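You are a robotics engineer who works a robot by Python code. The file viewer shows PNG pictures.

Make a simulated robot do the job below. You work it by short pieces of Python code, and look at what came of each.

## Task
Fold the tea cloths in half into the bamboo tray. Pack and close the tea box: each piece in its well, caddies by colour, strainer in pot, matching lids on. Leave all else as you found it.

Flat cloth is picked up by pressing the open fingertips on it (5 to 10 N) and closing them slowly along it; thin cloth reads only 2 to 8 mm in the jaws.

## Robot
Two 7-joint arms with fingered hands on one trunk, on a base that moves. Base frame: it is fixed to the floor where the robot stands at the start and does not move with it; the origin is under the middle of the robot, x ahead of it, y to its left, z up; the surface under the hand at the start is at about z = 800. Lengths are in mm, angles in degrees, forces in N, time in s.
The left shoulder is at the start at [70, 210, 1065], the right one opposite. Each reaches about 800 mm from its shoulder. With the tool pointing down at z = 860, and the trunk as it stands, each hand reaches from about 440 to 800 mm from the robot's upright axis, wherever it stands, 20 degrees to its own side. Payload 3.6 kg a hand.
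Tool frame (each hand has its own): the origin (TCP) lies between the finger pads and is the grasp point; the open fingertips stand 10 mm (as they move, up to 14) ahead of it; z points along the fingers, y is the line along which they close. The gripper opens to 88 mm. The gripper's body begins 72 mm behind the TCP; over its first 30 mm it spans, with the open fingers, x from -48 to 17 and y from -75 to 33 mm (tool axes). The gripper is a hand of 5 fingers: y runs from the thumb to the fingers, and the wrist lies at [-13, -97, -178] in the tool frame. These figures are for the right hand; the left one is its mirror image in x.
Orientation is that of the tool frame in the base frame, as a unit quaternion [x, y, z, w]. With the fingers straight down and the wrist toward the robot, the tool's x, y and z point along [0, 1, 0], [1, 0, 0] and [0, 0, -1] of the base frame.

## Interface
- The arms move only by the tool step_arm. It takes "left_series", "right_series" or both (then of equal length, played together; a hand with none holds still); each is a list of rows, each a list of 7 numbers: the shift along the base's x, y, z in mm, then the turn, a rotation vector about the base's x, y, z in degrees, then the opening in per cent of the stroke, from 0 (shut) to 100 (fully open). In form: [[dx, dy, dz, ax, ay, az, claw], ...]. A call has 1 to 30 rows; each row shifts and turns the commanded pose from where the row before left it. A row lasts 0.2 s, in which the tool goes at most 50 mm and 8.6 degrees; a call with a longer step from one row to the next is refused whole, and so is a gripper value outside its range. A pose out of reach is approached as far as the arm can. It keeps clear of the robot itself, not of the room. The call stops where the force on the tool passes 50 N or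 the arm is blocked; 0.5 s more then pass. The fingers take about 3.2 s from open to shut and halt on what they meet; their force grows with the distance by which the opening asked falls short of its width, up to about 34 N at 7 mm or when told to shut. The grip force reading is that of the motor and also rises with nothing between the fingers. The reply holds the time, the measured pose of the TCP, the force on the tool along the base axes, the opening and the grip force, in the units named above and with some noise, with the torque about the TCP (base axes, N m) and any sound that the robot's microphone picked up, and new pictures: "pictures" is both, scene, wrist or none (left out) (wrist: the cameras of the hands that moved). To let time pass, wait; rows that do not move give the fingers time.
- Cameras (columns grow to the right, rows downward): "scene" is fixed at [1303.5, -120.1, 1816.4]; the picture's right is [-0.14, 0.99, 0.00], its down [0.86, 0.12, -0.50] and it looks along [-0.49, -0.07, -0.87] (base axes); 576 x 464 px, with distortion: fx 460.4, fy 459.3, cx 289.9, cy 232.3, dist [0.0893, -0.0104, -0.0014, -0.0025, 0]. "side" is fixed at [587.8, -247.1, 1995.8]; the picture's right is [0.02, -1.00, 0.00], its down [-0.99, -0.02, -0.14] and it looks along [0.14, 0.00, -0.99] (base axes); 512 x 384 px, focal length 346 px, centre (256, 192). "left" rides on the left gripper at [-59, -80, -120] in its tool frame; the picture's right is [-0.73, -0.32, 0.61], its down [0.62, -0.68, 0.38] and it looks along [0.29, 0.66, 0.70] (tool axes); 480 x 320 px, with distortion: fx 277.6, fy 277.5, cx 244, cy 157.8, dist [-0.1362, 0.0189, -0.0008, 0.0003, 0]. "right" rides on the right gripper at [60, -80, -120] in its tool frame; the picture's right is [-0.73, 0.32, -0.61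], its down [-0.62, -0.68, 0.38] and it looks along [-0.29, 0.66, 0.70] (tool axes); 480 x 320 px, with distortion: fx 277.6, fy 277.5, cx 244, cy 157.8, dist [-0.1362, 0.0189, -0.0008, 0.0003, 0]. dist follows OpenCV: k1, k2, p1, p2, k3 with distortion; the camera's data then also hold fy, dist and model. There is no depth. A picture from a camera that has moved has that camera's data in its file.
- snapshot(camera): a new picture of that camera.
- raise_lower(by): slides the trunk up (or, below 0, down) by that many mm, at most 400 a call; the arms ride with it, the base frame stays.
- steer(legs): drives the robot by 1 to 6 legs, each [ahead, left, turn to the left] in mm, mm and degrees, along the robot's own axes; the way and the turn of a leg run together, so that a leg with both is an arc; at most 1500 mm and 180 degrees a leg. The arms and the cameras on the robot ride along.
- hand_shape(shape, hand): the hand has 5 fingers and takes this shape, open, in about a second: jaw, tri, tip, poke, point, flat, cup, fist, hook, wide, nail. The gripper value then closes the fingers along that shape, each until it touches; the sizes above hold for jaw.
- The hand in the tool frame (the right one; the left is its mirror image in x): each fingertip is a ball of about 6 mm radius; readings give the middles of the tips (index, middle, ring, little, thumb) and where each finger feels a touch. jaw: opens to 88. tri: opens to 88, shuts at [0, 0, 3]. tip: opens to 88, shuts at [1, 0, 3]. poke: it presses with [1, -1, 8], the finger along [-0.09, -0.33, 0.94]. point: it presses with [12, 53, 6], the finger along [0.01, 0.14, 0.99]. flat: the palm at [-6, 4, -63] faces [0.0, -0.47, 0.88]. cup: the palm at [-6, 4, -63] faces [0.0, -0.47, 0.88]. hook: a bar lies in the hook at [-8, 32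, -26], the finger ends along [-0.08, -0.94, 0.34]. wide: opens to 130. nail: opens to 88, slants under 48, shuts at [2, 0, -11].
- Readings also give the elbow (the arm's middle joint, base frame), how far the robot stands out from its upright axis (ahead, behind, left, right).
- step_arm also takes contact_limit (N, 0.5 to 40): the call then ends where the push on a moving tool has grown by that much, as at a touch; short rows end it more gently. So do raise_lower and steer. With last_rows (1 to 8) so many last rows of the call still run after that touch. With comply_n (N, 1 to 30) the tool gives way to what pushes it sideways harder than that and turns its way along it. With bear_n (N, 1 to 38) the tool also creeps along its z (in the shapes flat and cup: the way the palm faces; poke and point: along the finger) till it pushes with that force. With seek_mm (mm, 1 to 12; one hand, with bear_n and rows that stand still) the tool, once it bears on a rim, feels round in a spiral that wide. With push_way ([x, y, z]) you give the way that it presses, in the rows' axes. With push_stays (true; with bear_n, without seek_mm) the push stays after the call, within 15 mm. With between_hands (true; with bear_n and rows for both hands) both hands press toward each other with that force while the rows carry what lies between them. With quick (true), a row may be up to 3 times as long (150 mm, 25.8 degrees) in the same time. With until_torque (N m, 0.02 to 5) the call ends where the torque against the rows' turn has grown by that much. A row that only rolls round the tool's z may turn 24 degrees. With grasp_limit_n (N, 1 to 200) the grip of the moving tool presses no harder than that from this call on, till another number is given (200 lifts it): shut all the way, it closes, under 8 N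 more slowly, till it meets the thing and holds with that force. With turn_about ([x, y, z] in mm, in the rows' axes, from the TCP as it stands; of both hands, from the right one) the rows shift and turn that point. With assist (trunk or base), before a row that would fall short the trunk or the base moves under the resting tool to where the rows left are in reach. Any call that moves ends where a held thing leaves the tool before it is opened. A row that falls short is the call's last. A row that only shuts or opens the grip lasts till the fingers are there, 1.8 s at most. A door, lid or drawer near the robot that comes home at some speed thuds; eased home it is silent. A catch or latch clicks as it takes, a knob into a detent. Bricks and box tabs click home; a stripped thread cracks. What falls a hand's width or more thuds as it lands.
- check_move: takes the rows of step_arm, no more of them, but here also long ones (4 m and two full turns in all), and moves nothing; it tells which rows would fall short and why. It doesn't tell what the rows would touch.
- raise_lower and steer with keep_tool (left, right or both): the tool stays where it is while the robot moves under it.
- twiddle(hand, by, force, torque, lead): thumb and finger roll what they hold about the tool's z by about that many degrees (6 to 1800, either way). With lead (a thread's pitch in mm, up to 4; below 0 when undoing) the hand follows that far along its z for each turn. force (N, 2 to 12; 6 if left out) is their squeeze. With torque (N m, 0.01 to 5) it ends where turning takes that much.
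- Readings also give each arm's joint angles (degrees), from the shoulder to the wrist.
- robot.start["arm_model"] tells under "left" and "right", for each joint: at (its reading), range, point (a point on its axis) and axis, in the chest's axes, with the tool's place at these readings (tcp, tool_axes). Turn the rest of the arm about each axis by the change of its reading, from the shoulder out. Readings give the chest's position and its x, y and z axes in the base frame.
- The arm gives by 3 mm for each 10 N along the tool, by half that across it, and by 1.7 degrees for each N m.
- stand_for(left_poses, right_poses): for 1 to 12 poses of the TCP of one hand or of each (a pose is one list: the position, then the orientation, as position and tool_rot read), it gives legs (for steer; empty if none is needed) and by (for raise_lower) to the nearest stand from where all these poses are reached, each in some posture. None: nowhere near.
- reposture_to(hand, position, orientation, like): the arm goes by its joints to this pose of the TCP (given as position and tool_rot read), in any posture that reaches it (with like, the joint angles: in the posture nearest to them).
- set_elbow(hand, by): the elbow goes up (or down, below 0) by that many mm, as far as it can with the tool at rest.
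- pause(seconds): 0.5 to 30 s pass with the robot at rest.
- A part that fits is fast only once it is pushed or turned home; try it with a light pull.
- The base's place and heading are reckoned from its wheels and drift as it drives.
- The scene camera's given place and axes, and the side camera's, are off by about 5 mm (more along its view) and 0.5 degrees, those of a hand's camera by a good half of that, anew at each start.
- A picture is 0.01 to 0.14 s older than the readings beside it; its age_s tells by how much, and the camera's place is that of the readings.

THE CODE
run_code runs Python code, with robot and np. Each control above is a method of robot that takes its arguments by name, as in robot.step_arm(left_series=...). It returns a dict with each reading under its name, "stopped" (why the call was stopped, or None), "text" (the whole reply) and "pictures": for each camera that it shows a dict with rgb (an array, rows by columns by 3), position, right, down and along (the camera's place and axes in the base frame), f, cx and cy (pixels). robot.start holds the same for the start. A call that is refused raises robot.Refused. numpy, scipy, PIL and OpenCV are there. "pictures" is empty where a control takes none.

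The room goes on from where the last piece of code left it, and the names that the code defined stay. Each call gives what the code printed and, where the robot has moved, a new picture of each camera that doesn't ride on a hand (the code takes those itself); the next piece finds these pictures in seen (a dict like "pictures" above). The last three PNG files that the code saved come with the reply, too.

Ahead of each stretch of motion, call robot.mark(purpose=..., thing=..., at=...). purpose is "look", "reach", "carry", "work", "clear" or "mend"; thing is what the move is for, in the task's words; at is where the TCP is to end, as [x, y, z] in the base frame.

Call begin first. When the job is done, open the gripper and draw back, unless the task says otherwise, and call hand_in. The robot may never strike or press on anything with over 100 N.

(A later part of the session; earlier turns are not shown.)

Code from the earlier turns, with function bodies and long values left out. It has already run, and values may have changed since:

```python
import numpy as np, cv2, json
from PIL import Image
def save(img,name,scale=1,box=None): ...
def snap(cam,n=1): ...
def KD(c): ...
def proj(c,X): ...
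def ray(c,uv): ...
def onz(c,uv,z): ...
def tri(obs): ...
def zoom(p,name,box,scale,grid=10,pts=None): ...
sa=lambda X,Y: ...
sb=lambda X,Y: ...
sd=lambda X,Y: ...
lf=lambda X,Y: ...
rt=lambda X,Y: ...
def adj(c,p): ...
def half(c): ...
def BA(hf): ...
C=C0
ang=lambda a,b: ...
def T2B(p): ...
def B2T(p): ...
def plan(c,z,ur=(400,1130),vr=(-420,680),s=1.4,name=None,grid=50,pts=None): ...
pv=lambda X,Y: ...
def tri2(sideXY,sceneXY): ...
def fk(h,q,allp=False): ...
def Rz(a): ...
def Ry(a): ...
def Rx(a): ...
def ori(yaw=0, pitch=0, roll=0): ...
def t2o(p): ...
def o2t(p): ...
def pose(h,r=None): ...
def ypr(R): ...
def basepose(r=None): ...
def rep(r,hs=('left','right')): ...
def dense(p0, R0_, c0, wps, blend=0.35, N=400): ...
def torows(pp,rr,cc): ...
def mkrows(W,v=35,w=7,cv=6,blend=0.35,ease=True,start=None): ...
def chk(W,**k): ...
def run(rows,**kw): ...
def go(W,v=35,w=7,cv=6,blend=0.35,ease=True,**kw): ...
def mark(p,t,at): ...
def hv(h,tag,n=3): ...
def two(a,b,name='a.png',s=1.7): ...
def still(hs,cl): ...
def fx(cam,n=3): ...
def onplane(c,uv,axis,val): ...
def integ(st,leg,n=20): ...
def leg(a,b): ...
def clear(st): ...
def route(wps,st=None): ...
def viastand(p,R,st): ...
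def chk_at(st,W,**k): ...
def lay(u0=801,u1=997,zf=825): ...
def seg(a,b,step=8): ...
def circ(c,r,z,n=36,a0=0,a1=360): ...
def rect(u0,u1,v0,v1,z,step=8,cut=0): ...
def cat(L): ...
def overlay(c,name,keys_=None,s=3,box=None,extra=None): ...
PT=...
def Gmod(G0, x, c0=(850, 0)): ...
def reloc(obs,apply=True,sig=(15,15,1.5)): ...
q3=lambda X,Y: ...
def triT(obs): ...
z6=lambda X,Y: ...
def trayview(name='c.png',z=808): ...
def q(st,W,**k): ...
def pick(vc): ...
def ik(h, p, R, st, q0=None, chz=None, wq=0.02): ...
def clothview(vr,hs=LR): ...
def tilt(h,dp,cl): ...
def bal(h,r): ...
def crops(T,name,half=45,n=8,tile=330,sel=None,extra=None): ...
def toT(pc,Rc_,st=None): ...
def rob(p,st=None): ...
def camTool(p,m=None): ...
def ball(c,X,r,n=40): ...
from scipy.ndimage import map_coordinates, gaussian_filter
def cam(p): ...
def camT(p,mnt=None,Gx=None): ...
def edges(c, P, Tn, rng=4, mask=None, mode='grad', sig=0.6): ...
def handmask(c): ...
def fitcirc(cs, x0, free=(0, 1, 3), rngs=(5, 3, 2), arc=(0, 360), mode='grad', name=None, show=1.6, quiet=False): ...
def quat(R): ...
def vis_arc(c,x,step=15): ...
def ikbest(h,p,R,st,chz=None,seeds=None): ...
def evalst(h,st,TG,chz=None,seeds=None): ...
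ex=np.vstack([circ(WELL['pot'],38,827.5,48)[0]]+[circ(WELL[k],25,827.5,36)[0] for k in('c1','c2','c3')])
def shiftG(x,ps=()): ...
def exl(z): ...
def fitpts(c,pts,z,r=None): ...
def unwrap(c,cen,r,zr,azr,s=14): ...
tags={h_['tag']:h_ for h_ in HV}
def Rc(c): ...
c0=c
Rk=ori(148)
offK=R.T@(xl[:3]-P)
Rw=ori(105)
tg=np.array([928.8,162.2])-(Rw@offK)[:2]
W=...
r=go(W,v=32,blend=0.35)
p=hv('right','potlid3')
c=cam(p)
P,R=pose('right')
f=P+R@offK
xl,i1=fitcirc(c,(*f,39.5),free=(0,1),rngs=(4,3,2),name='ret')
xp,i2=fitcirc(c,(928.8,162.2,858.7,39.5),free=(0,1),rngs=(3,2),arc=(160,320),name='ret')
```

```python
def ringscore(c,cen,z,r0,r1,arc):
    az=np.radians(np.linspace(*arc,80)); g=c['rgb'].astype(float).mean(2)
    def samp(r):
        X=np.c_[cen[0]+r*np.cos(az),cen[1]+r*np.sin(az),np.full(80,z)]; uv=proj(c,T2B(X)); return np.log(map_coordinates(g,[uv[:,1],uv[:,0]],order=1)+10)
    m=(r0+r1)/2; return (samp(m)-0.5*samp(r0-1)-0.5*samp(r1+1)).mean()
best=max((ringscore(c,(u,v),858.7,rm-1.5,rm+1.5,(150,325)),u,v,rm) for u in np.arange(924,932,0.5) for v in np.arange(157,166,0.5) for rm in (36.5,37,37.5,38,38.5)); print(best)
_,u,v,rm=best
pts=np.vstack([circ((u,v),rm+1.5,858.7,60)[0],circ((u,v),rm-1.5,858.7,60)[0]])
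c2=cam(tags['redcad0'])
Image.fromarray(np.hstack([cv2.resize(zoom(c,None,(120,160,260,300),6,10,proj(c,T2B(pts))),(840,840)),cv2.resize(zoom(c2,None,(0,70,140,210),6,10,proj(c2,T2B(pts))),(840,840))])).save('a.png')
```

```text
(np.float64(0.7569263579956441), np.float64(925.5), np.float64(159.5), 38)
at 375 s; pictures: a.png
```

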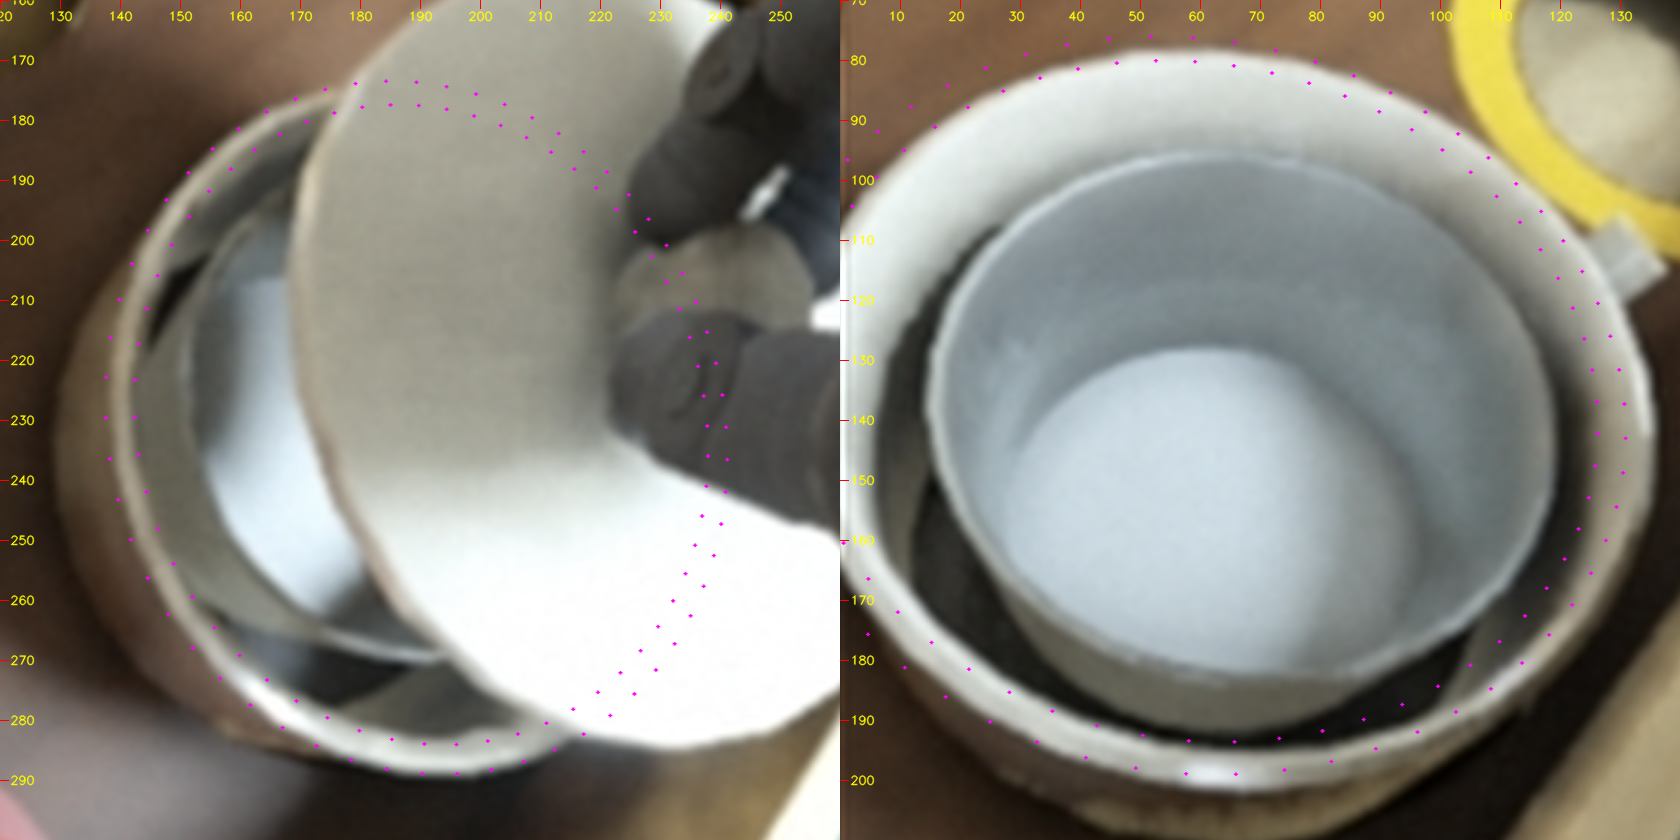

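```python
tg=P[:2]+np.array([-2.1,-3.1])
mark('carry','pot lid',(*tg,873))
r=go({'right':[((*tg,893),Rw,0),((*tg,868),Rw,0)]},v=4,contact_limit=3.5)
p=hv('right','potlid4'); c=cam(p); P,R=pose('right'); f=P+R@offK
xl,i1=fitcirc(c,(*f,39.5),free=(0,1),rngs=(4,3,2),name='ret'); print(R.T@(xl[:3]-P))
zoom(c,'c.png',(120,130,300,310),6,10)
```

```text
t 378.3 stopped stopped in row 12 (right hand): the force on the tool changed by as much as was asked; the commanded pose now lies on the row's line, as far along as the tool got base [ 919.7 -727.2  157.5] chest z 1066.1
  right [925.4 160.7 875.1] ypr [ 1.049e+02  2.000e-01 -1.000e-01] F [ 0.   0.9 -0.1] M [-0.06, 0.06, 0.03] w 9.5 gf 14.3 q [ 56.  93. -63.  46.  91. -49.   8.]
  * right_touch [[4.1, 5.8, 2.9], [-5.1, 8.9, 3.0], None, None, [0.1, -5.5, 2.8]]
  * right joints allow a turn about the tool's z of [60.0, -20.0]
  * stopped in row 12 (right hand) the force on the tool changed by as much as was asked; the commanded pose now lies on the row's line, as far along as the tool got
circle [926.4 160.1 864.4  39.5] n 44 med 0.27
[-0.8347483  -0.8449032  10.71141847]
at 378 s; pictures: scene, side, c.png
```

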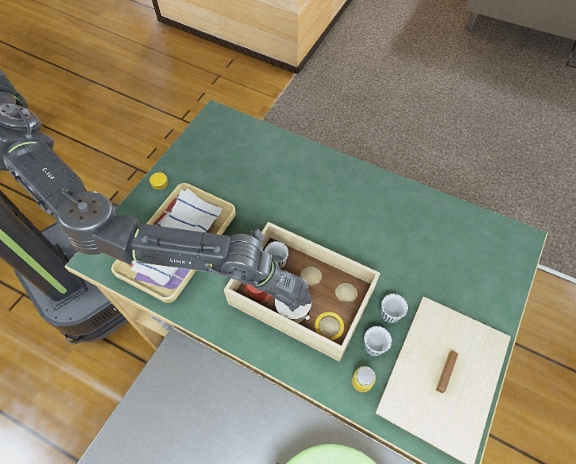

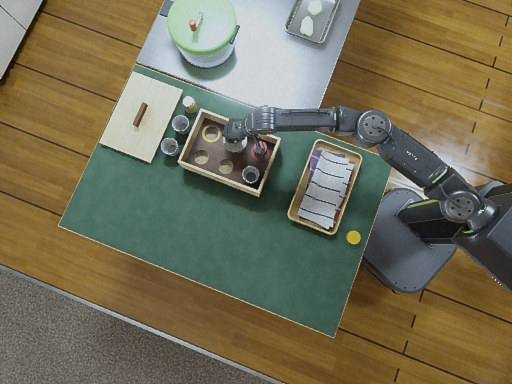

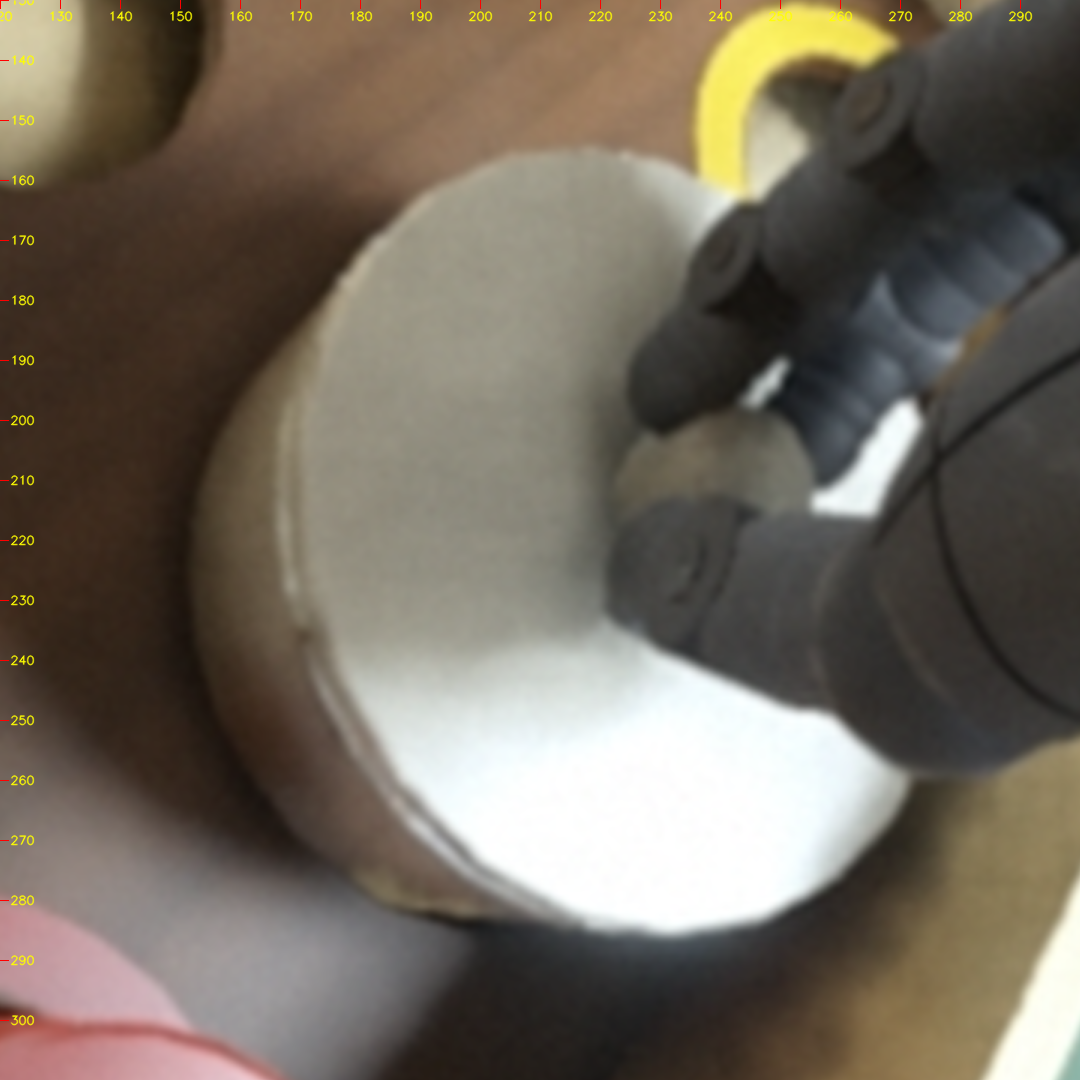

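```python
TG=[('yelcad',(997,365,837),ori(15)),('yelcad_hi',(997,365,940),ori(15)),('yelwell',(929,254,845),ori(35)),('cup2',(829,362,849),ori(0)),('cup3',(915,359,849),ori(0)),
('c3',(838,253,856),ori(-38)),('c3hi',(838,253,950),ori(-38)),('c2',(838,162,856),ori(40)),('handle90',(899,510,828),ori(90)),('handle90hi',(880,480,935),ori(90)),('handle-90',(899,510,828),ori(-90)),('boxlid',(883.5,162,912),ori(0))]
seeds=[[80,90,-85,60,80,-55,10],[60,90,-60,60,85,-55,10],[110,90,-110,60,100,-50,-30]]
for hd,vs in [(55,280),(65,300),(75,300),(65,350),(75,350)]:
    u=0
    while clear((u+2,300,hd))[0]>42: u+=2
    v=vs-(Rz(hd)[:2,:2]@[74,-210])[1]
    evalst('right',(u,round(v),hd),TG,seeds=seeds)
```

```text
ST (92, 340, 55) clear [ 42. 931.] shoulder [306. 280.]
  yelcad       err   2.6 [ 80.  56. -78.  11.  89. -48.  -6.] minmargin 9.0 j 4
  yelcad_hi    err   2.4 [ 96.  56. -82.  11.  81. -59.  -5.] minmargin 9.0 j 4
  yelwell      err   0.0 [ 77.  90. -88.  54. 110. -47. -23.] minmargin 34.0 j 6
  cup2         err   0.0 [ 79.  93. -87.  99.  55. -66.  70.] minmargin 15.0 j 6
  cup3         err   0.0 [ 79.  83. -85.  72.  61. -59.  54.] minmargin 22.0 j 6
  c3           err   0.1 [ 49.  99. -61.  94.  57. -80.  97.] minmargin 1.0 j 6
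  c3hi         err   0.0 [ 19. 111. -30.  94.  72. -80.  93.] minmargin 1.0 j 6
  c2           err   0.0 [ 96. 115. -98.  77. 105. -53. -28.] minmargin 28.0 j 6
  handle90     err  16.1 [ 79.  47. -63.  11. 106. -74. -78.] minmargin 7.0 j 6
  handle90hi   err   0.2 [ 98.  57. -95.  25. 125. -80. -69.] minmargin 1.0 j 6
  handle-90    err  68.0 [  96.   36. -146.   30.  110.  -80.  132.] minmargin 1.0 j 6
  boxlid       err   0.0 [ 82. 109. -82.  79.  75. -58.  30.] minmargin 23.0 j 6
ST (102, 322, 65) clear [ 43. 896.] shoulder [324. 300.]
  yelcad       err   0.0 [ 75.  80. -84.  37.  90. -46.   9.] minmargin 35.0 j 4
  yelcad_hi    err   0.0 [ 93.  80. -79.  37.  75. -62.   7.] minmargin 19.0 j 6
  yelwell      err   0.0 [  93.  106. -101.   60.  106.  -47.  -22.] minmargin 34.0 j 6
  cup2         err   0.0 [ 82. 108. -92. 104.  55. -65.  72.] minmargin 16.0 j 6
  cup3         err   0.0 [ 79.  98. -88.  79.  62. -58.  58.] minmargin 23.0 j 6
  c3           err   0.0 [ 74. 112. -87.  99.  57. -80.  97.] minmargin 1.0 j 6
  c3hi         err   0.0 [ 47. 120. -58.  99.  71. -80.  93.] minmargin 1.0 j 6
  c2           err   0.0 [100. 129. -96.  80. 101. -57. -29.] minmargin 18.0 j 2
  handle90     err   0.6 [ 75.  59. -61.  13. 109. -76. -78.] minmargin 5.0 j 6
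  handle90hi   err   0.0 [ 88.  77. -74.  44. 111. -80. -60.] minmargin 1.0 j 6
  handle-90    err  62.2 [  99.   49. -146.   35.  107.  -80.  134.] minmargin 1.0 j 6
  boxlid       err   0.0 [ 82. 123. -85.  83.  77. -57.  30.] minmargin 24.0 j 2
ST (118, 283, 75) clear [ 44. 854.] shoulder [340. 300.]
  yelcad       err   0.0 [ 77.  95. -93.  48.  91. -43.  18.] minmargin 38.0 j 6
  yelcad_hi    err   0.0 [ 86.  95. -74.  48.  74. -63.  14.] minmargin 18.0 j 6
  yelwell      err   0.0 [  97.  120. -100.   67.   98.  -50.  -17.] minmargin 27.0 j 2
  cup2         err   0.0 [ 85. 120. -95. 108.  54. -67.  74.] minmargin 14.0 j 6
  cup3         err   0.0 [ 80. 110. -92.  85.  62. -58.  62.] minmargin 23.0 j 6
  c3           err   0.0 [ 76. 124. -91. 104.  57. -80. 100.] minmargin 1.0 j 6
  c3hi         err   0.0 [ 56. 130. -70. 103.  72. -80.  95.] minmargin 1.0 j 6
  c2           err   0.0 [100. 143. -93.  85.  98. -58. -27.] minmargin 4.0 j 2
  handle90     err   0.0 [ 64.  81. -72.  37. 128. -66. -70.] minmargin 15.0 j 6
  handle90hi   err   0.0 [ 89.  92. -79.  53. 114. -77. -55.] minmargin 4.0 j 6
  handle-90    err  65.0 [ 100.   59. -146.   37.  106.  -80.  135.] minmargin 1.0 j 6
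  boxlid       err   0.0 [ 83. 136. -87.  88.  76. -57.  32.] minmargin 11.0 j 2
ST (102, 372, 65) clear [ 43. 939.] shoulder [324. 350.]
  yelcad       err   0.0 [ 73.  85. -85.  37.  97. -45.   2.] minmargin 35.0 j 4
  yelcad_hi    err   0.0 [ 92.  85. -77.  37.  77. -62.   2.] minmargin 19.0 j 6
  yelwell      err   0.0 [ 100.  109. -103.   54.  108.  -52.  -31.] minmargin 29.0 j 6
  cup2         err   0.0 [ 84. 115. -94. 105.  56. -61.  66.] minmargin 20.0 j 6
  cup3         err   0.0 [ 79. 104. -90.  80.  66. -54.  53.] minmargin 27.0 j 6
  c3           err   0.0 [ 82. 119. -92.  99.  55. -78.  90.] minmargin 3.0 j 6
  c3hi         err   0.0 [ 60. 123. -68.  98.  68. -80.  86.] minmargin 1.0 j 6
  c2           err   0.0 [104. 131. -94.  72. 102. -63. -39.] minmargin 16.0 j 2
  handle90     err   0.0 [ 67.  71. -64.  28. 119. -74. -76.] minmargin 7.0 j 6
  handle90hi   err   0.1 [102.  84. -93.  47. 118. -80. -63.] minmargin 1.0 j 6
  handle-90    err  55.3 [ 101.   55. -146.   39.  104.  -80.  132.] minmargin 1.0 j 6
  boxlid       err   0.0 [ 84. 126. -86.  77.  82. -55.  20.] minmargin 21.0 j 2
ST (118, 333, 75) clear [ 44. 896.] shoulder [340. 350.]
  yelcad       err   0.0 [ 81. 100. -98.  48.  96. -42.  10.] minmargin 39.0 j 6
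  yelcad_hi    err   0.0 [ 84. 101. -74.  49.  79. -62.   9.] minmargin 19.0 j 6
  yelwell      err   0.0 [102. 123. -98.  62.  99. -54. -26.] minmargin 24.0 j 2
  cup2         err   0.0 [ 87. 127. -96. 109.  55. -63.  68.] minmargin 18.0 j 6
  cup3         err   0.0 [ 82. 116. -94.  85.  64. -54.  56.] minmargin 27.0 j 6
  c3           err   0.0 [ 84. 131. -95. 103.  54. -79.  92.] minmargin 2.0 j 6
  c3hi         err   0.0 [ 66. 134. -75. 102.  69. -80.  88.] minmargin 1.0 j 6
  c2           err   0.0 [103. 144. -90.  77.  99. -64. -37.] minmargin 3.0 j 2
  handle90     err   0.0 [ 72.  89. -88.  43. 138. -64. -74.] minmargin 17.0 j 6
  handle90hi   err   0.0 [ 93.  98. -82.  56. 115. -79. -58.] minmargin 2.0 j 6
  handle-90    err  62.2 [ 101.   65. -146.   38.  103.  -80.  133.] minmargin 1.0 j 6
  boxlid       err   0.0 [ 85. 139. -87.  82.  81. -55.  22.] minmargin 8.0 j 2
at 378 s; pictures: none, as the robot has not moved
```

```python
print('sofa legs',onplane(C['scene'],np.array([[470,27.],[570,66],[298,71],[160,22]]),2,0).round())
print('left cabinets',onplane(C['side'],np.array([[0,80.],[42,0]]),2,0).round())
stA=(530,-785,88)
legsA=route([(790,-770,128),stA]); legsA1=route([stA])
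P,R=pose('right')
mark('clear','pot lid',(P[0],P[1],915))
r=run(still(['right'],[32]))
r=go({'right':[((P[0],P[1],915),Rw,32)]},v=15)
p=hv('right','potlid5'); c=cam(p)
xl,i1=fitcirc(c,(926.2,160,864,39.5),free=(0,1,3),rngs=(3,2),name='ret')
zoom(c,'c.png',(100,140,280,320),6,10)
```

```text
sofa legs [[-1418.   111.    -0.]
 [-1330.   696.     0.]
 [ -624.  -628.     0.]
 [ -596. -1553.     0.]]
left cabinets [[ 973. 1775.    0.]
 [1547. 1777.    0.]]
[ 78. 114. -30.] clear [  55. 1081.]
[ 67. 257. -40.] clear [ 82. 880.]
[173. 382. -70.] clear [ 62. 880.]
t 379.9 stopped None base [ 919.7 -727.2  157.5] chest z 1066.2
  right [925.4 160.9 874.7] ypr [ 1.049e+02  1.000e-01 -1.000e-01] F [-0.4  0.9 -0.8] M [-0.06, -0.01, 0.01] w 29.2 gf 0.0 q [ 56.  93. -63.  46.  91. -49.   8.]
  * left_mean force [0.48, -0.46, 0.29]
  * right_mean force [-0.08, 1.05, -0.41]
  * right joints allow a turn about the tool's z of [60.0, -20.0]
t 381.4 stopped None base [ 919.7 -727.2  157.5] chest z 1066.2
  right [925.7 160.9 915. ] ypr [104.9  -0.    0.3] F [-0.3  0.2 -0.8] M [0.03, -0.01, -0.03] w 29.2 gf 0.0 q [ 60.  92. -56.  45.  84. -57.   6.]
  * right joints allow a turn about the tool's z of [50.0, -20.0]
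circle [926.9 161.2 864.   39.9] n 60 med 0.25
at 381 s; pictures: scene, side, c.png
```

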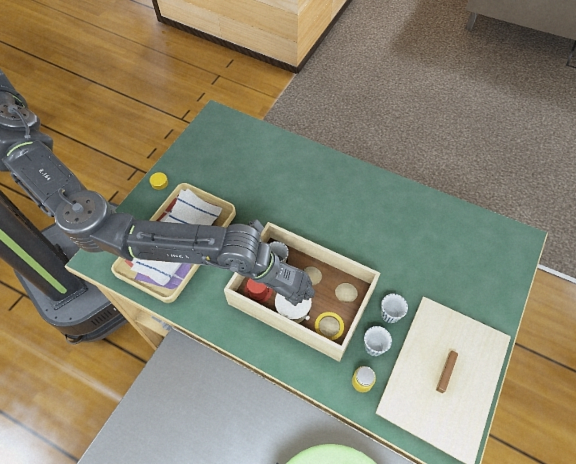

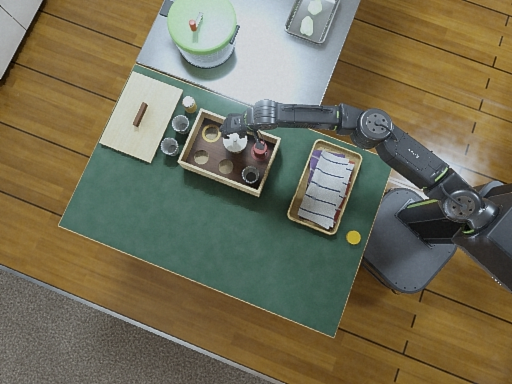

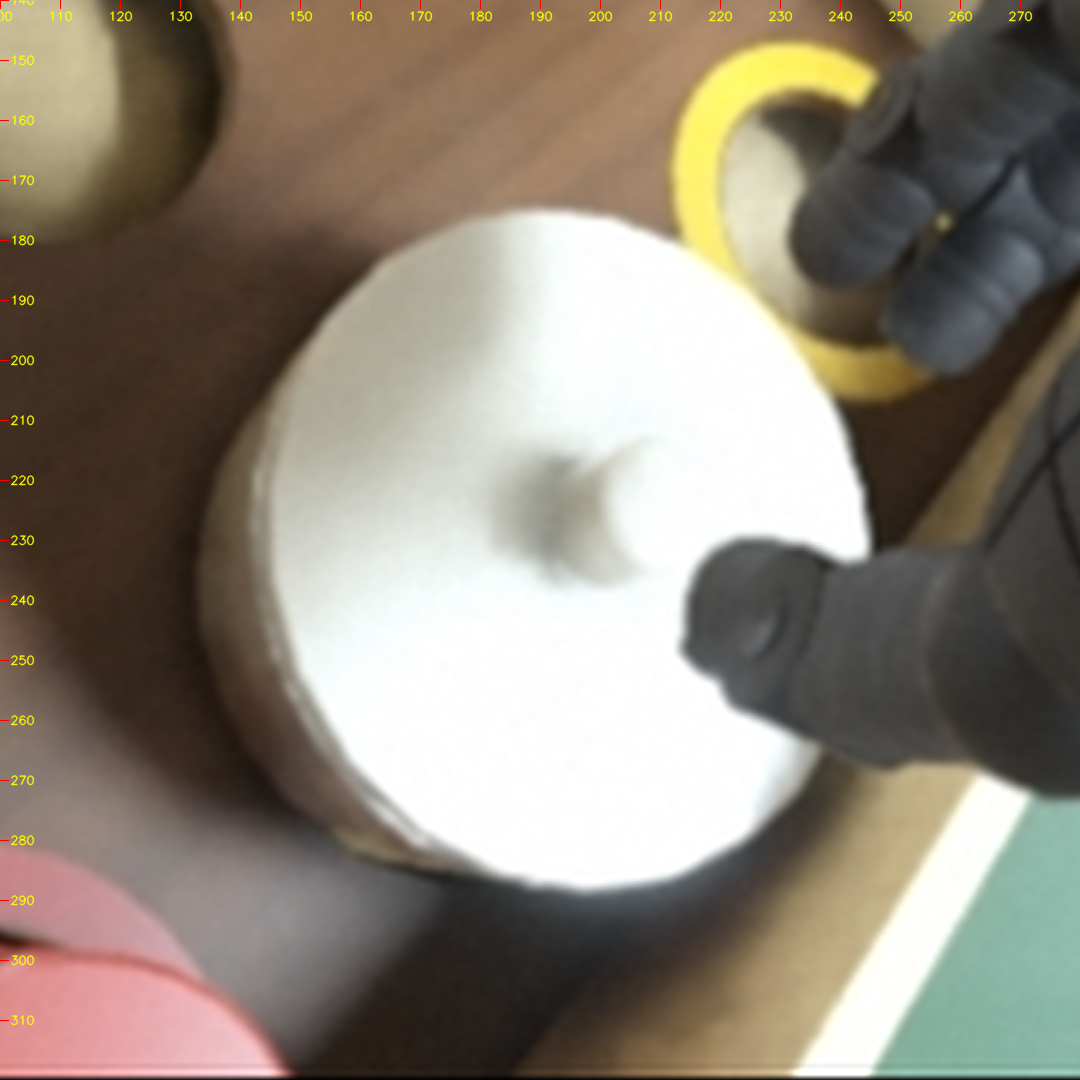

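```python
pA,RA=viastand((772,-329,880),ori(100),stA); print(pA)
mark('reach','yellow lid',(772,-329,812))
W={'right':[((895,90,935),ori(110),40),((680,-190,925),ori(150),60),(pA,RA,70)]}
rr=chk(W,v=42,blend=0.45)
if 'every row is in reach' in rr['text']:
    r=go(W,v=42,blend=0.45)
    r=rep(robot.steer(legs=legsA1))
    p=hv('right','yellid0'); c=cam(p); overlay(c,'c.png',['boxtop','boxbot','tray','yellid','table'])
```

```text
[ 577.03969584 -341.07958261  880.        ]
17 rows: every row is in reach
right fingertips at the last pose, as now bent (base frame): [[405.0, -543.0, 877.0], [413.0, -531.0, 877.0], [442.0, -533.0, 926.0], [448.0, -525.0, 932.0], [444.0, -558.0, 878.0]]
t 385.4 stopped None base [ 919.7 -727.2  157.5] chest z 1065.0
  right [ 576.5 -342.   880.4] ypr [169.6  -0.   -0.3] F [-0.2  0.2  0.4] M [-0.04, -0.03, 0.01] w 59.2 gf 0.2 q [ 62.  68. -60. 130.  57. -74.  48.]
  * right joints allow a turn about the tool's z of [10.0, -130.0]
t 388.9 stopped None base [ 516.  -791.4   88.4] chest z 1065.0
  left [ 197.1 -344.6  965.5] ypr [89.1 -0.   0. ] F [-0.   0.1 -0.3] M [0.02, 0.0, -0.01] w 23.1 gf 0.1 q [ 125.   87. -109.  129.   76.  -74.   44.]
  right [ 751.1 -332.7  880.9] ypr [101.    0.   -0.3] F [ 0.1  0.6 -0.9] M [0.0, 0.03, 0.01] w 59.2 gf 0.0 q [ 62.  68. -60. 130.  58. -74.  48.]
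  * cut short leg 1
at 389 s; pictures: scene, side, c.png
```

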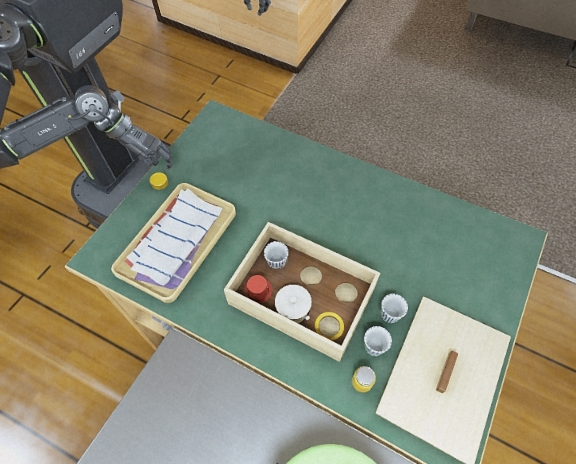

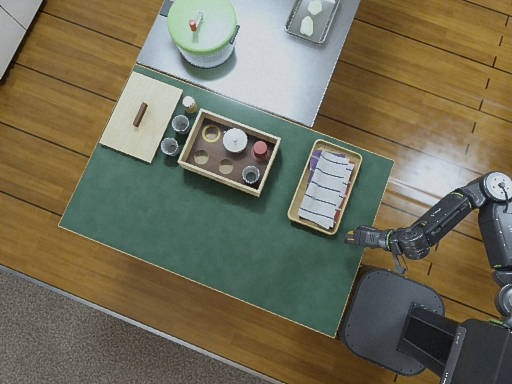

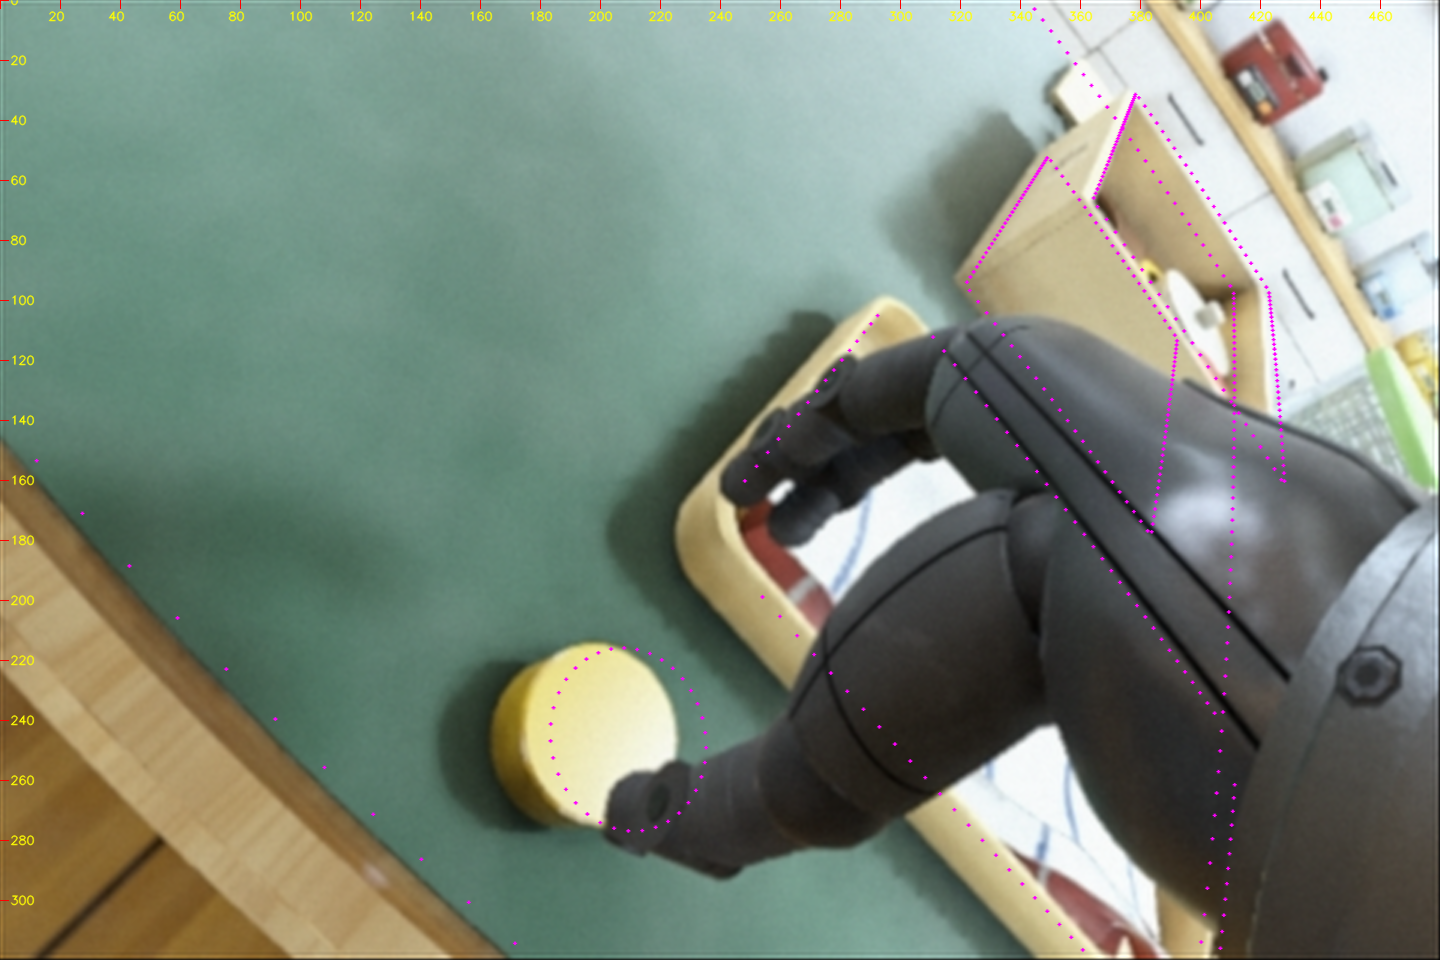

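```python
print([l for l in r['text'].split('\n') if not l.startswith(('left_','right_'))])
xl,i1=fitcirc(c,(764,-333,817.3,22),free=(0,1),rngs=(6,3,2),name='ret')
xb,i2=fitcirc(c,(xl[0],xl[1],800.3,22.2),free=(0,1),rngs=(3,2),arc=(150,300),name='ret')
ims=[zoom(c,None,(x-20,y-20,x+20,y+20),14,5) for x,y in [(320,92),(363,66)]]
Image.fromarray(np.vstack([np.hstack(i1+i2),np.hstack(ims)])).save('a.png')
```

```text
['clock: 388.9', 'trunk travel left (down, up): [-601.0, 339.0]', 'robot x, y, heading: [213.3, -949.1, 68.3]', 'stands out: [530.0, 270.0, 580.0, 560.0]', 'chest position: [216.9, -948.9, 1065.0]', 'chest axes: [[0.3662, 0.9305, -0.0016], [-0.9305, 0.3662, 0.0004], [0.0009, 0.0013, 1.0]]', 'cut short: leg 1']
circle [ 764.1 -334.1  817.3   22. ] n 53 med 0.26
circle [ 764.1 -334.2  800.3   22.2] n 72 med 0.04
at 389 s; pictures: a.png
```

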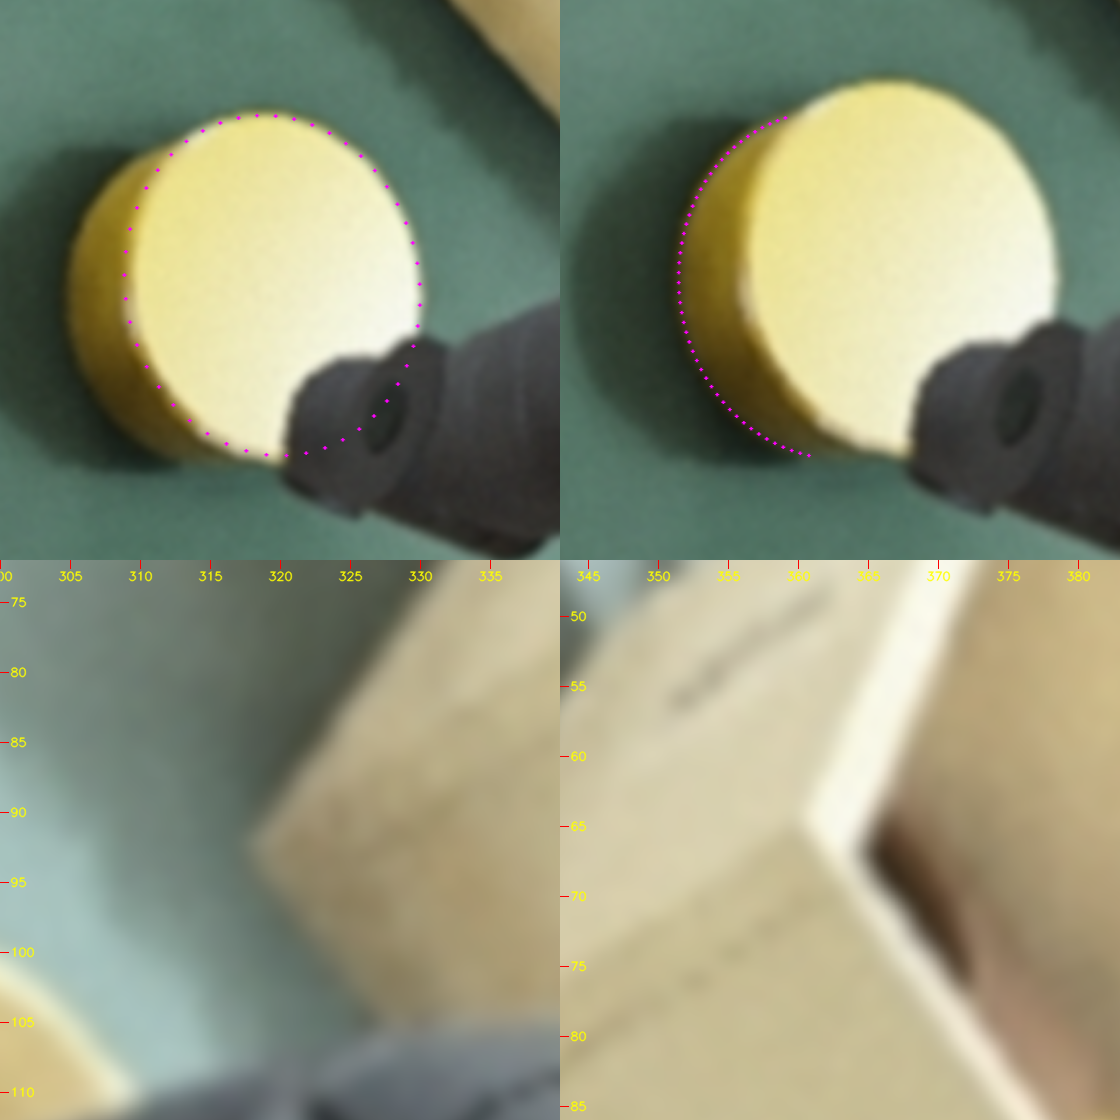

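```python
PT.update({'BNR':(784.8,17.5,884.7),'BFR':(982,17.5,884.7),'BNL':(784.8,306,884.7),'BFL':(982,306,884.7),'bNR':(784.8,17.5,800.3),'bNL':(784.8,306,800.3),'bFR':(982,17.5,800.3)})
yl=t2o((764.1,-334.15,812))
uvl=proj(c,T2B((764.1,-334.15,817.3)))[0]
reloc([(p,'BNR',(360.3,64.8)),(p,'bNR',(317.8,92.6)),(p,(771.5,-329.5,817.3),tuple(uvl))],sig=(30,30,2))
Y=o2t(yl); print(Y,basepose())
Ry_=ori(100); tg=Y[:2]-(Ry_@[-0.5,-2,0])[:2]
mark('reach','yellow lid',(*tg,812))
r=go({'right':[((*tg,850),Ry_,68),((*tg,835),Ry_,66)]},v=16)
r=go({'right':[((*tg,812.5),Ry_,64)]},v=6,contact_limit=4)
assert not r['stopped']
r=run(still(['right'],[0,0]),grasp_limit_n=20)
p=hv('right','yellid1'); c=cam(p); P,R=pose('right')
xb,i3=fitcirc(c,(*Y[:2],800.3,22.2),free=(0,1),rngs=(4,2),arc=(140,250),name='ret'); offY=R.T@(xb[:3]-P); print(offY,r['right_fingertips'])
Image.fromarray(np.hstack(i3)).save('a.png')
```

```text
drift [6.71 4.92 0.12] res [ 0.6 -0.9  0.1  0.3 -0.1  0.1]
[ 771.51120732 -329.41461605  812.        ] [ 524.40307513 -787.21556182   88.56302942]
t 390.9 stopped None base [ 524.3 -787.3   88.6] chest z 1065.0
  right [ 770.6 -327.1  835.1] ypr [100.2  -0.2  -0.2] F [ 0.2  0.6 -0.7] M [-0.01, 0.04, 0.05] w 57.1 gf 0.0 q [ 56.  70. -62. 129.  51. -68.  49.]
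  * right joints allow a turn about the tool's z of [20.0, -140.0]
t 392.6 stopped None base [ 524.3 -787.3   88.6] chest z 1065.0
  right [ 771.1 -327.6  811.9] ypr [1.002e+02 1.000e-01 4.000e-01] F [ 0.5  0.8 -0.4] M [-0.05, 0.08, 0.06] w 55.6 gf 0.1 q [ 53.  70. -64. 128.  47. -64.  50.]
  * right joints allow a turn about the tool's z of [20.0, -140.0]
t 394.6 stopped None base [ 524.3 -787.3   88.6] chest z 1065.0
  right [ 771.4 -327.8  811.9] ypr [1.002e+02 1.000e-01 4.000e-01] F [ 0.7  0.7 -0.1] M [-0.05, 0.12, 0.08] w 34.3 gf 19.8 q [ 53.  70. -64. 128.  48. -64.  50.]
  * left_mean force [0.17, -0.07, -0.24]
  * right_mean force [0.76, 0.63, -0.2]
  * right_touch [[6.7, 22.1, 3.2], [-6.5, 20.8, 3.2], None, None, [-0.9, -22.6, 2.4]]
  * right joints allow a turn about the tool's z of [20.0, -140.0]
circle [ 771.  -328.2  800.3   22.2] n 68 med 0.05
[ 0.40013199 -0.40152943 11.6021063 ] [[7.4, 25.3, 3.1], [-8.9, 23.9, 2.9], [-20.4, -6.0, -51.8], [-30.1, -7.4, -56.6], [-0.2, -25.5, 2.4]]
at 395 s; pictures: scene, side, a.png
```

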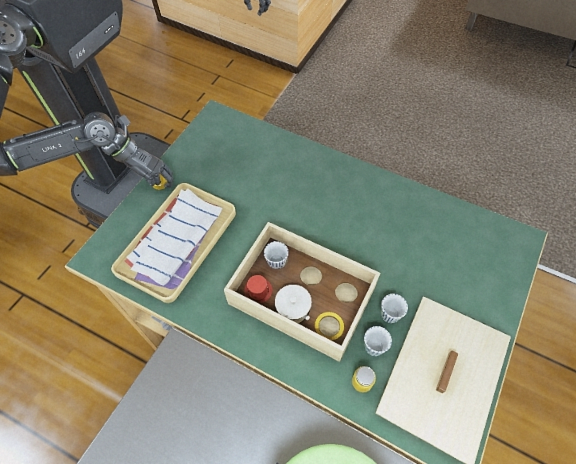

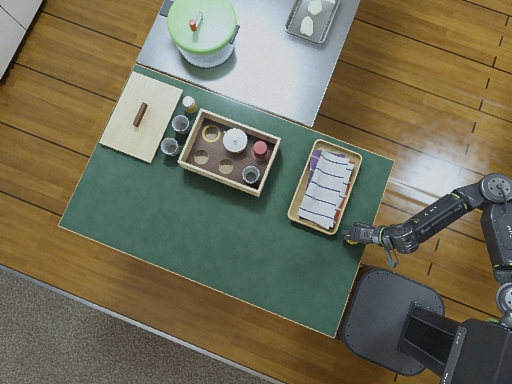

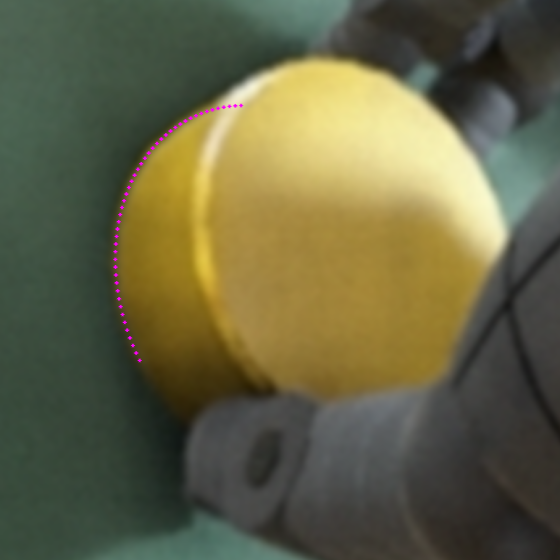

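```python
st2=(62,330,70)
pB,RB=viastand((620,270,950),ori(5),st2); print(pB,ypr(RB))
legs=route([(290,-780,81),(70,-600,72),(45,-330,70),st2])
W={'right':[((P[0],P[1],880),ori(100),0),((860,-400,935),ori(75),0),(pB,RB,0)]}
rr=chk(W,v=40,blend=0.45)
```

```text
[1072.37963043 -666.49062671  950.        ] [23.56302942 -0.          0.        ]
[-14. 234.  -8.] clear [144. 623.]
[124. 256.  -9.] clear [106. 385.]
[247. 112.  -2.] clear [ 96. 373.]
[626. 210.   0.] clear [ 91. 410.]
16 rows: right hand would fall short: row 8, 9, 10, 11, 12, 13, 14, 15, 16 (row 8: joint 4 at its end (1 is at the shoulder); short by 40.0 mm and 6.0 degrees; another posture of the arm reaches the last pose; with assist the robot looks for a place from which the rows are in reach)
right fingertips at the last pose, as now bent (base frame): [[794.0, -1018.0, 947.0], [794.0, -1033.0, 947.0], [764.0, -1047.0, 1002.0], [764.0, -1056.0, 1007.0], [744.0, -1027.0, 948.0]]
at 395 s; pictures: scene, side
```

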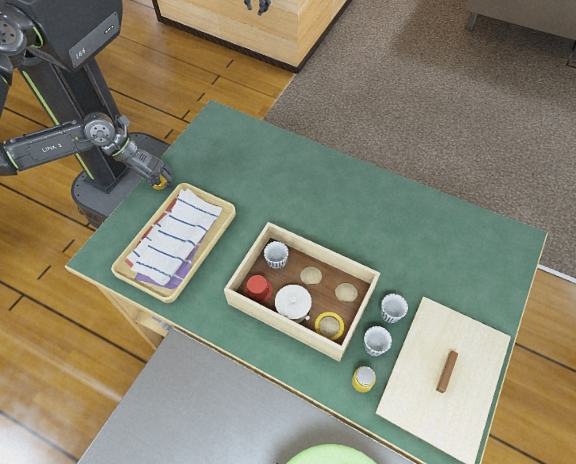

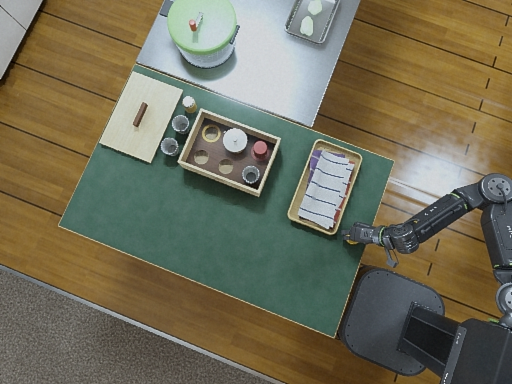

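```python
pB,RB=viastand((725,340,945),ori(18),st2); print(pB,ypr(RB))
b=basepose(); sh=b[:2]+Rz(b[2])[:2,:2]@[74,-210]
def pol(rad,a,z): return (sh[0]+rad*np.cos(np.radians(a)),sh[1]+rad*np.sin(np.radians(a)),z)
W={'right':[((P[0],P[1]+8,875),ori(100),0),(pol(425,68,925),ori(84),0),(pol(440,44,942),ori(60),0),(pB,RB,0)]}
rr=chk(W,v=40,blend=0.45)
if 'every row is in reach' in rr['text']:
    mark('carry','yellow lid',(997,365,857))
    r=go(W,v=40,blend=0.45)
    r=rep(robot.steer(legs=legs))
    p=hv('right','S2a'); c=cam(p); overlay(c,'c.png',['boxtop','boxbot','table','wY'])
```

```text
[1149.63256481 -566.70593786  945.        ] [36.56302942 -0.          0.        ]
16 rows: every row is in reach
right fingertips at the last pose, as now bent (base frame): [[898.0, -945.0, 942.0], [902.0, -960.0, 942.0], [876.0, -981.0, 997.0], [878.0, -990.0, 1002.0], [852.0, -966.0, 943.0]]
t 398.3 stopped None base [ 524.3 -787.3   88.6] chest z 1064.3
  right [1150.3 -567.3  944.7] ypr [36.1  0.2  0.1] F [ 0.1  1.  -0.8] M [-0.09, 0.02, -0.04] w 34.2 gf 20.1 q [ 67. 135. -72. 119.  78. -55.  48.]
  * right_touch [[7.5, 22.1, 3.0], [-7.2, 20.8, 2.5], None, None, [-0.3, -20.9, 2.6]]
  * right joints allow a turn about the tool's z of [130.0, -90.0]
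t 406.5 stopped None base [ 52.8 334.9  69.8] chest z 1064.3
  left [-107.   861.6  966.2] ypr [70.3  0.1  0. ] F [ 0.1 -0.1 -0.4] M [0.06, -0.01, -0.01] w 23.1 gf 0.0 q [ 125.   87. -109.  128.   76.  -74.   44.]
  right [715.1 342.  945.2] ypr [17.3  0.2  0.1] F [ 0.5  0.4 -0.3] M [-0.02, 0.06, -0.02] w 33.3 gf 20.2 q [ 67. 135. -72. 119.  78. -56.  48.]
  * right_touch [[6.5, 22.9, 3.2], [-5.9, 21.1, 4.3], None, None, [0.9, -21.0, 2.1]]
at 406 s; pictures: scene, side, c.png
```

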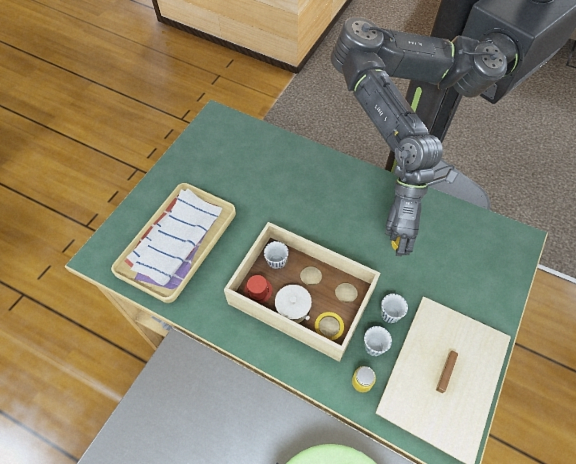

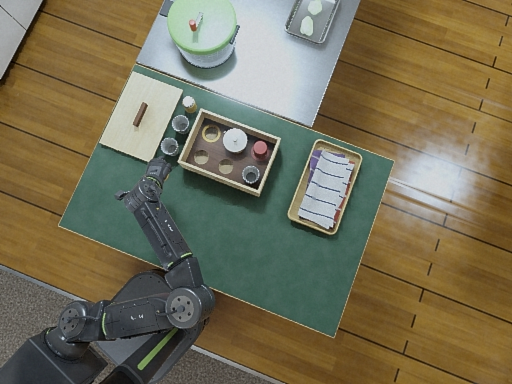

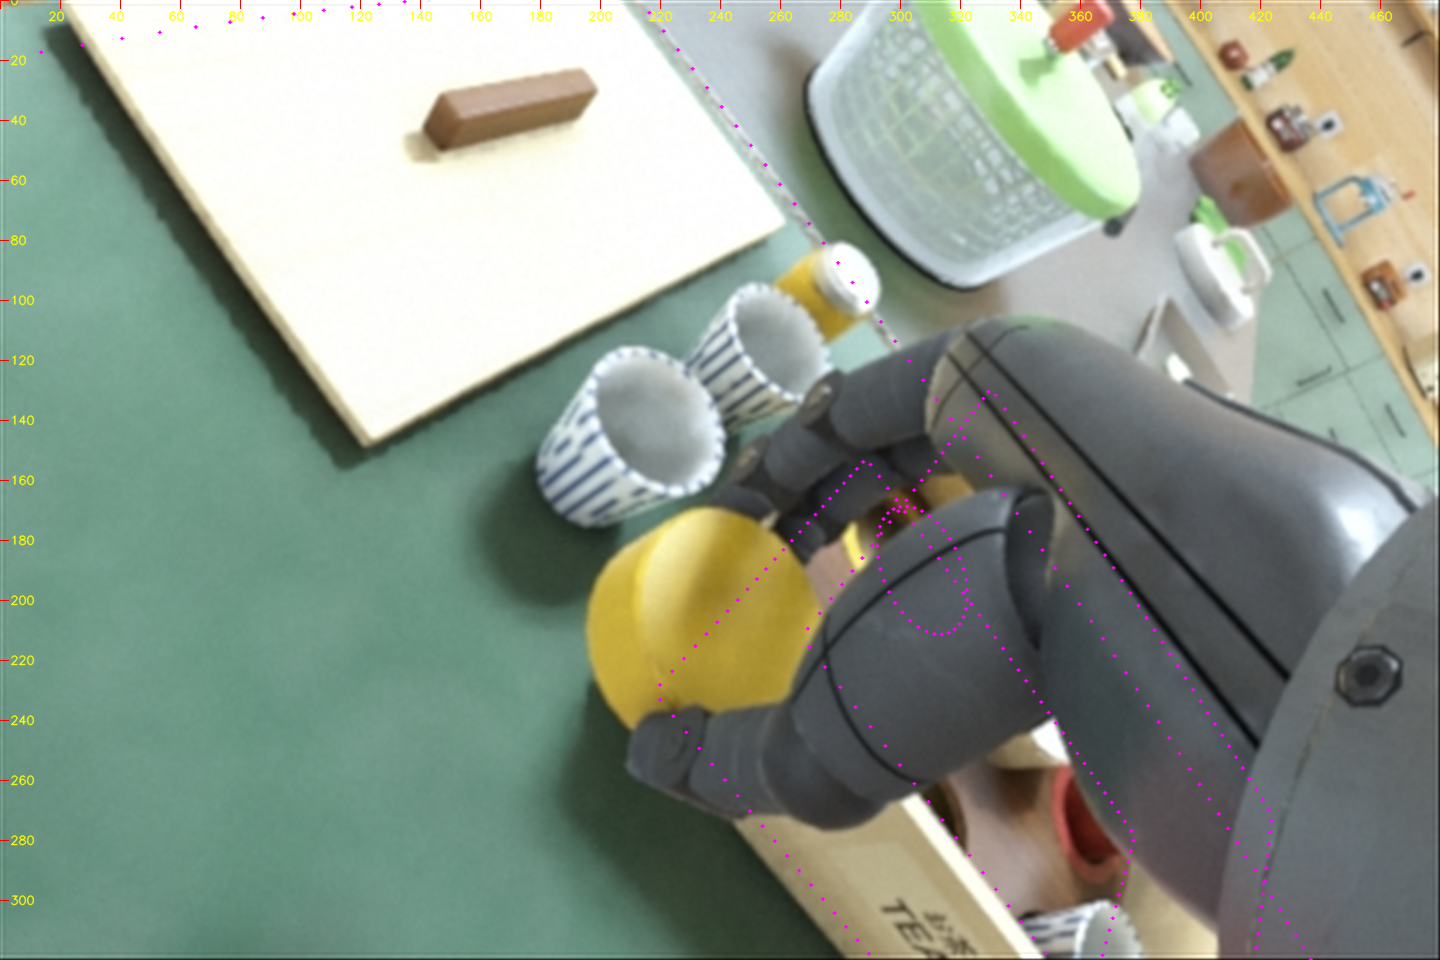

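```python
reloc([(p,(828.7,362.1,853.5),(219.5,140)),(p,(915.4,359.2,853.5),(260,114.5)),(p,(997.2,365.5,856.5),(284,92.5))],sig=(30,30,1.5))
c=cam(p); ims=[]; obs=[]
for T0,r0 in [((828.7,362.1,853.5),29),((915.4,359.2,853.5),29),((997.2,365.5,856.5),16.9)]:
    x,im=fitcirc(c,(*T0,r0),free=(0,1),rngs=(3,2),name='ret'); ims+=im
Image.fromarray(np.hstack(ims)).save('a.png'); print(basepose(),clear(basepose()))
overlay(c,'c.png',['boxtop','boxbot','table','wY','wR'])
```

```text
drift [  9.07 -22.23   0.27] res [-0.5  0.5  0.2 -0.1  1.3 -1. ]
circle [830.1 362.8 853.5  29. ] n 55 med 0.23
circle [916.6 359.7 853.5  29. ] n 67 med 0.25
circle [999.  366.7 856.5  16.9] n 65 med 0.24
[ 60.29130764 308.89001125  70.03384332] (np.float64(92.62108990971592), np.float64(853.3829900316476))
at 406 s; pictures: a.png, c.png
```

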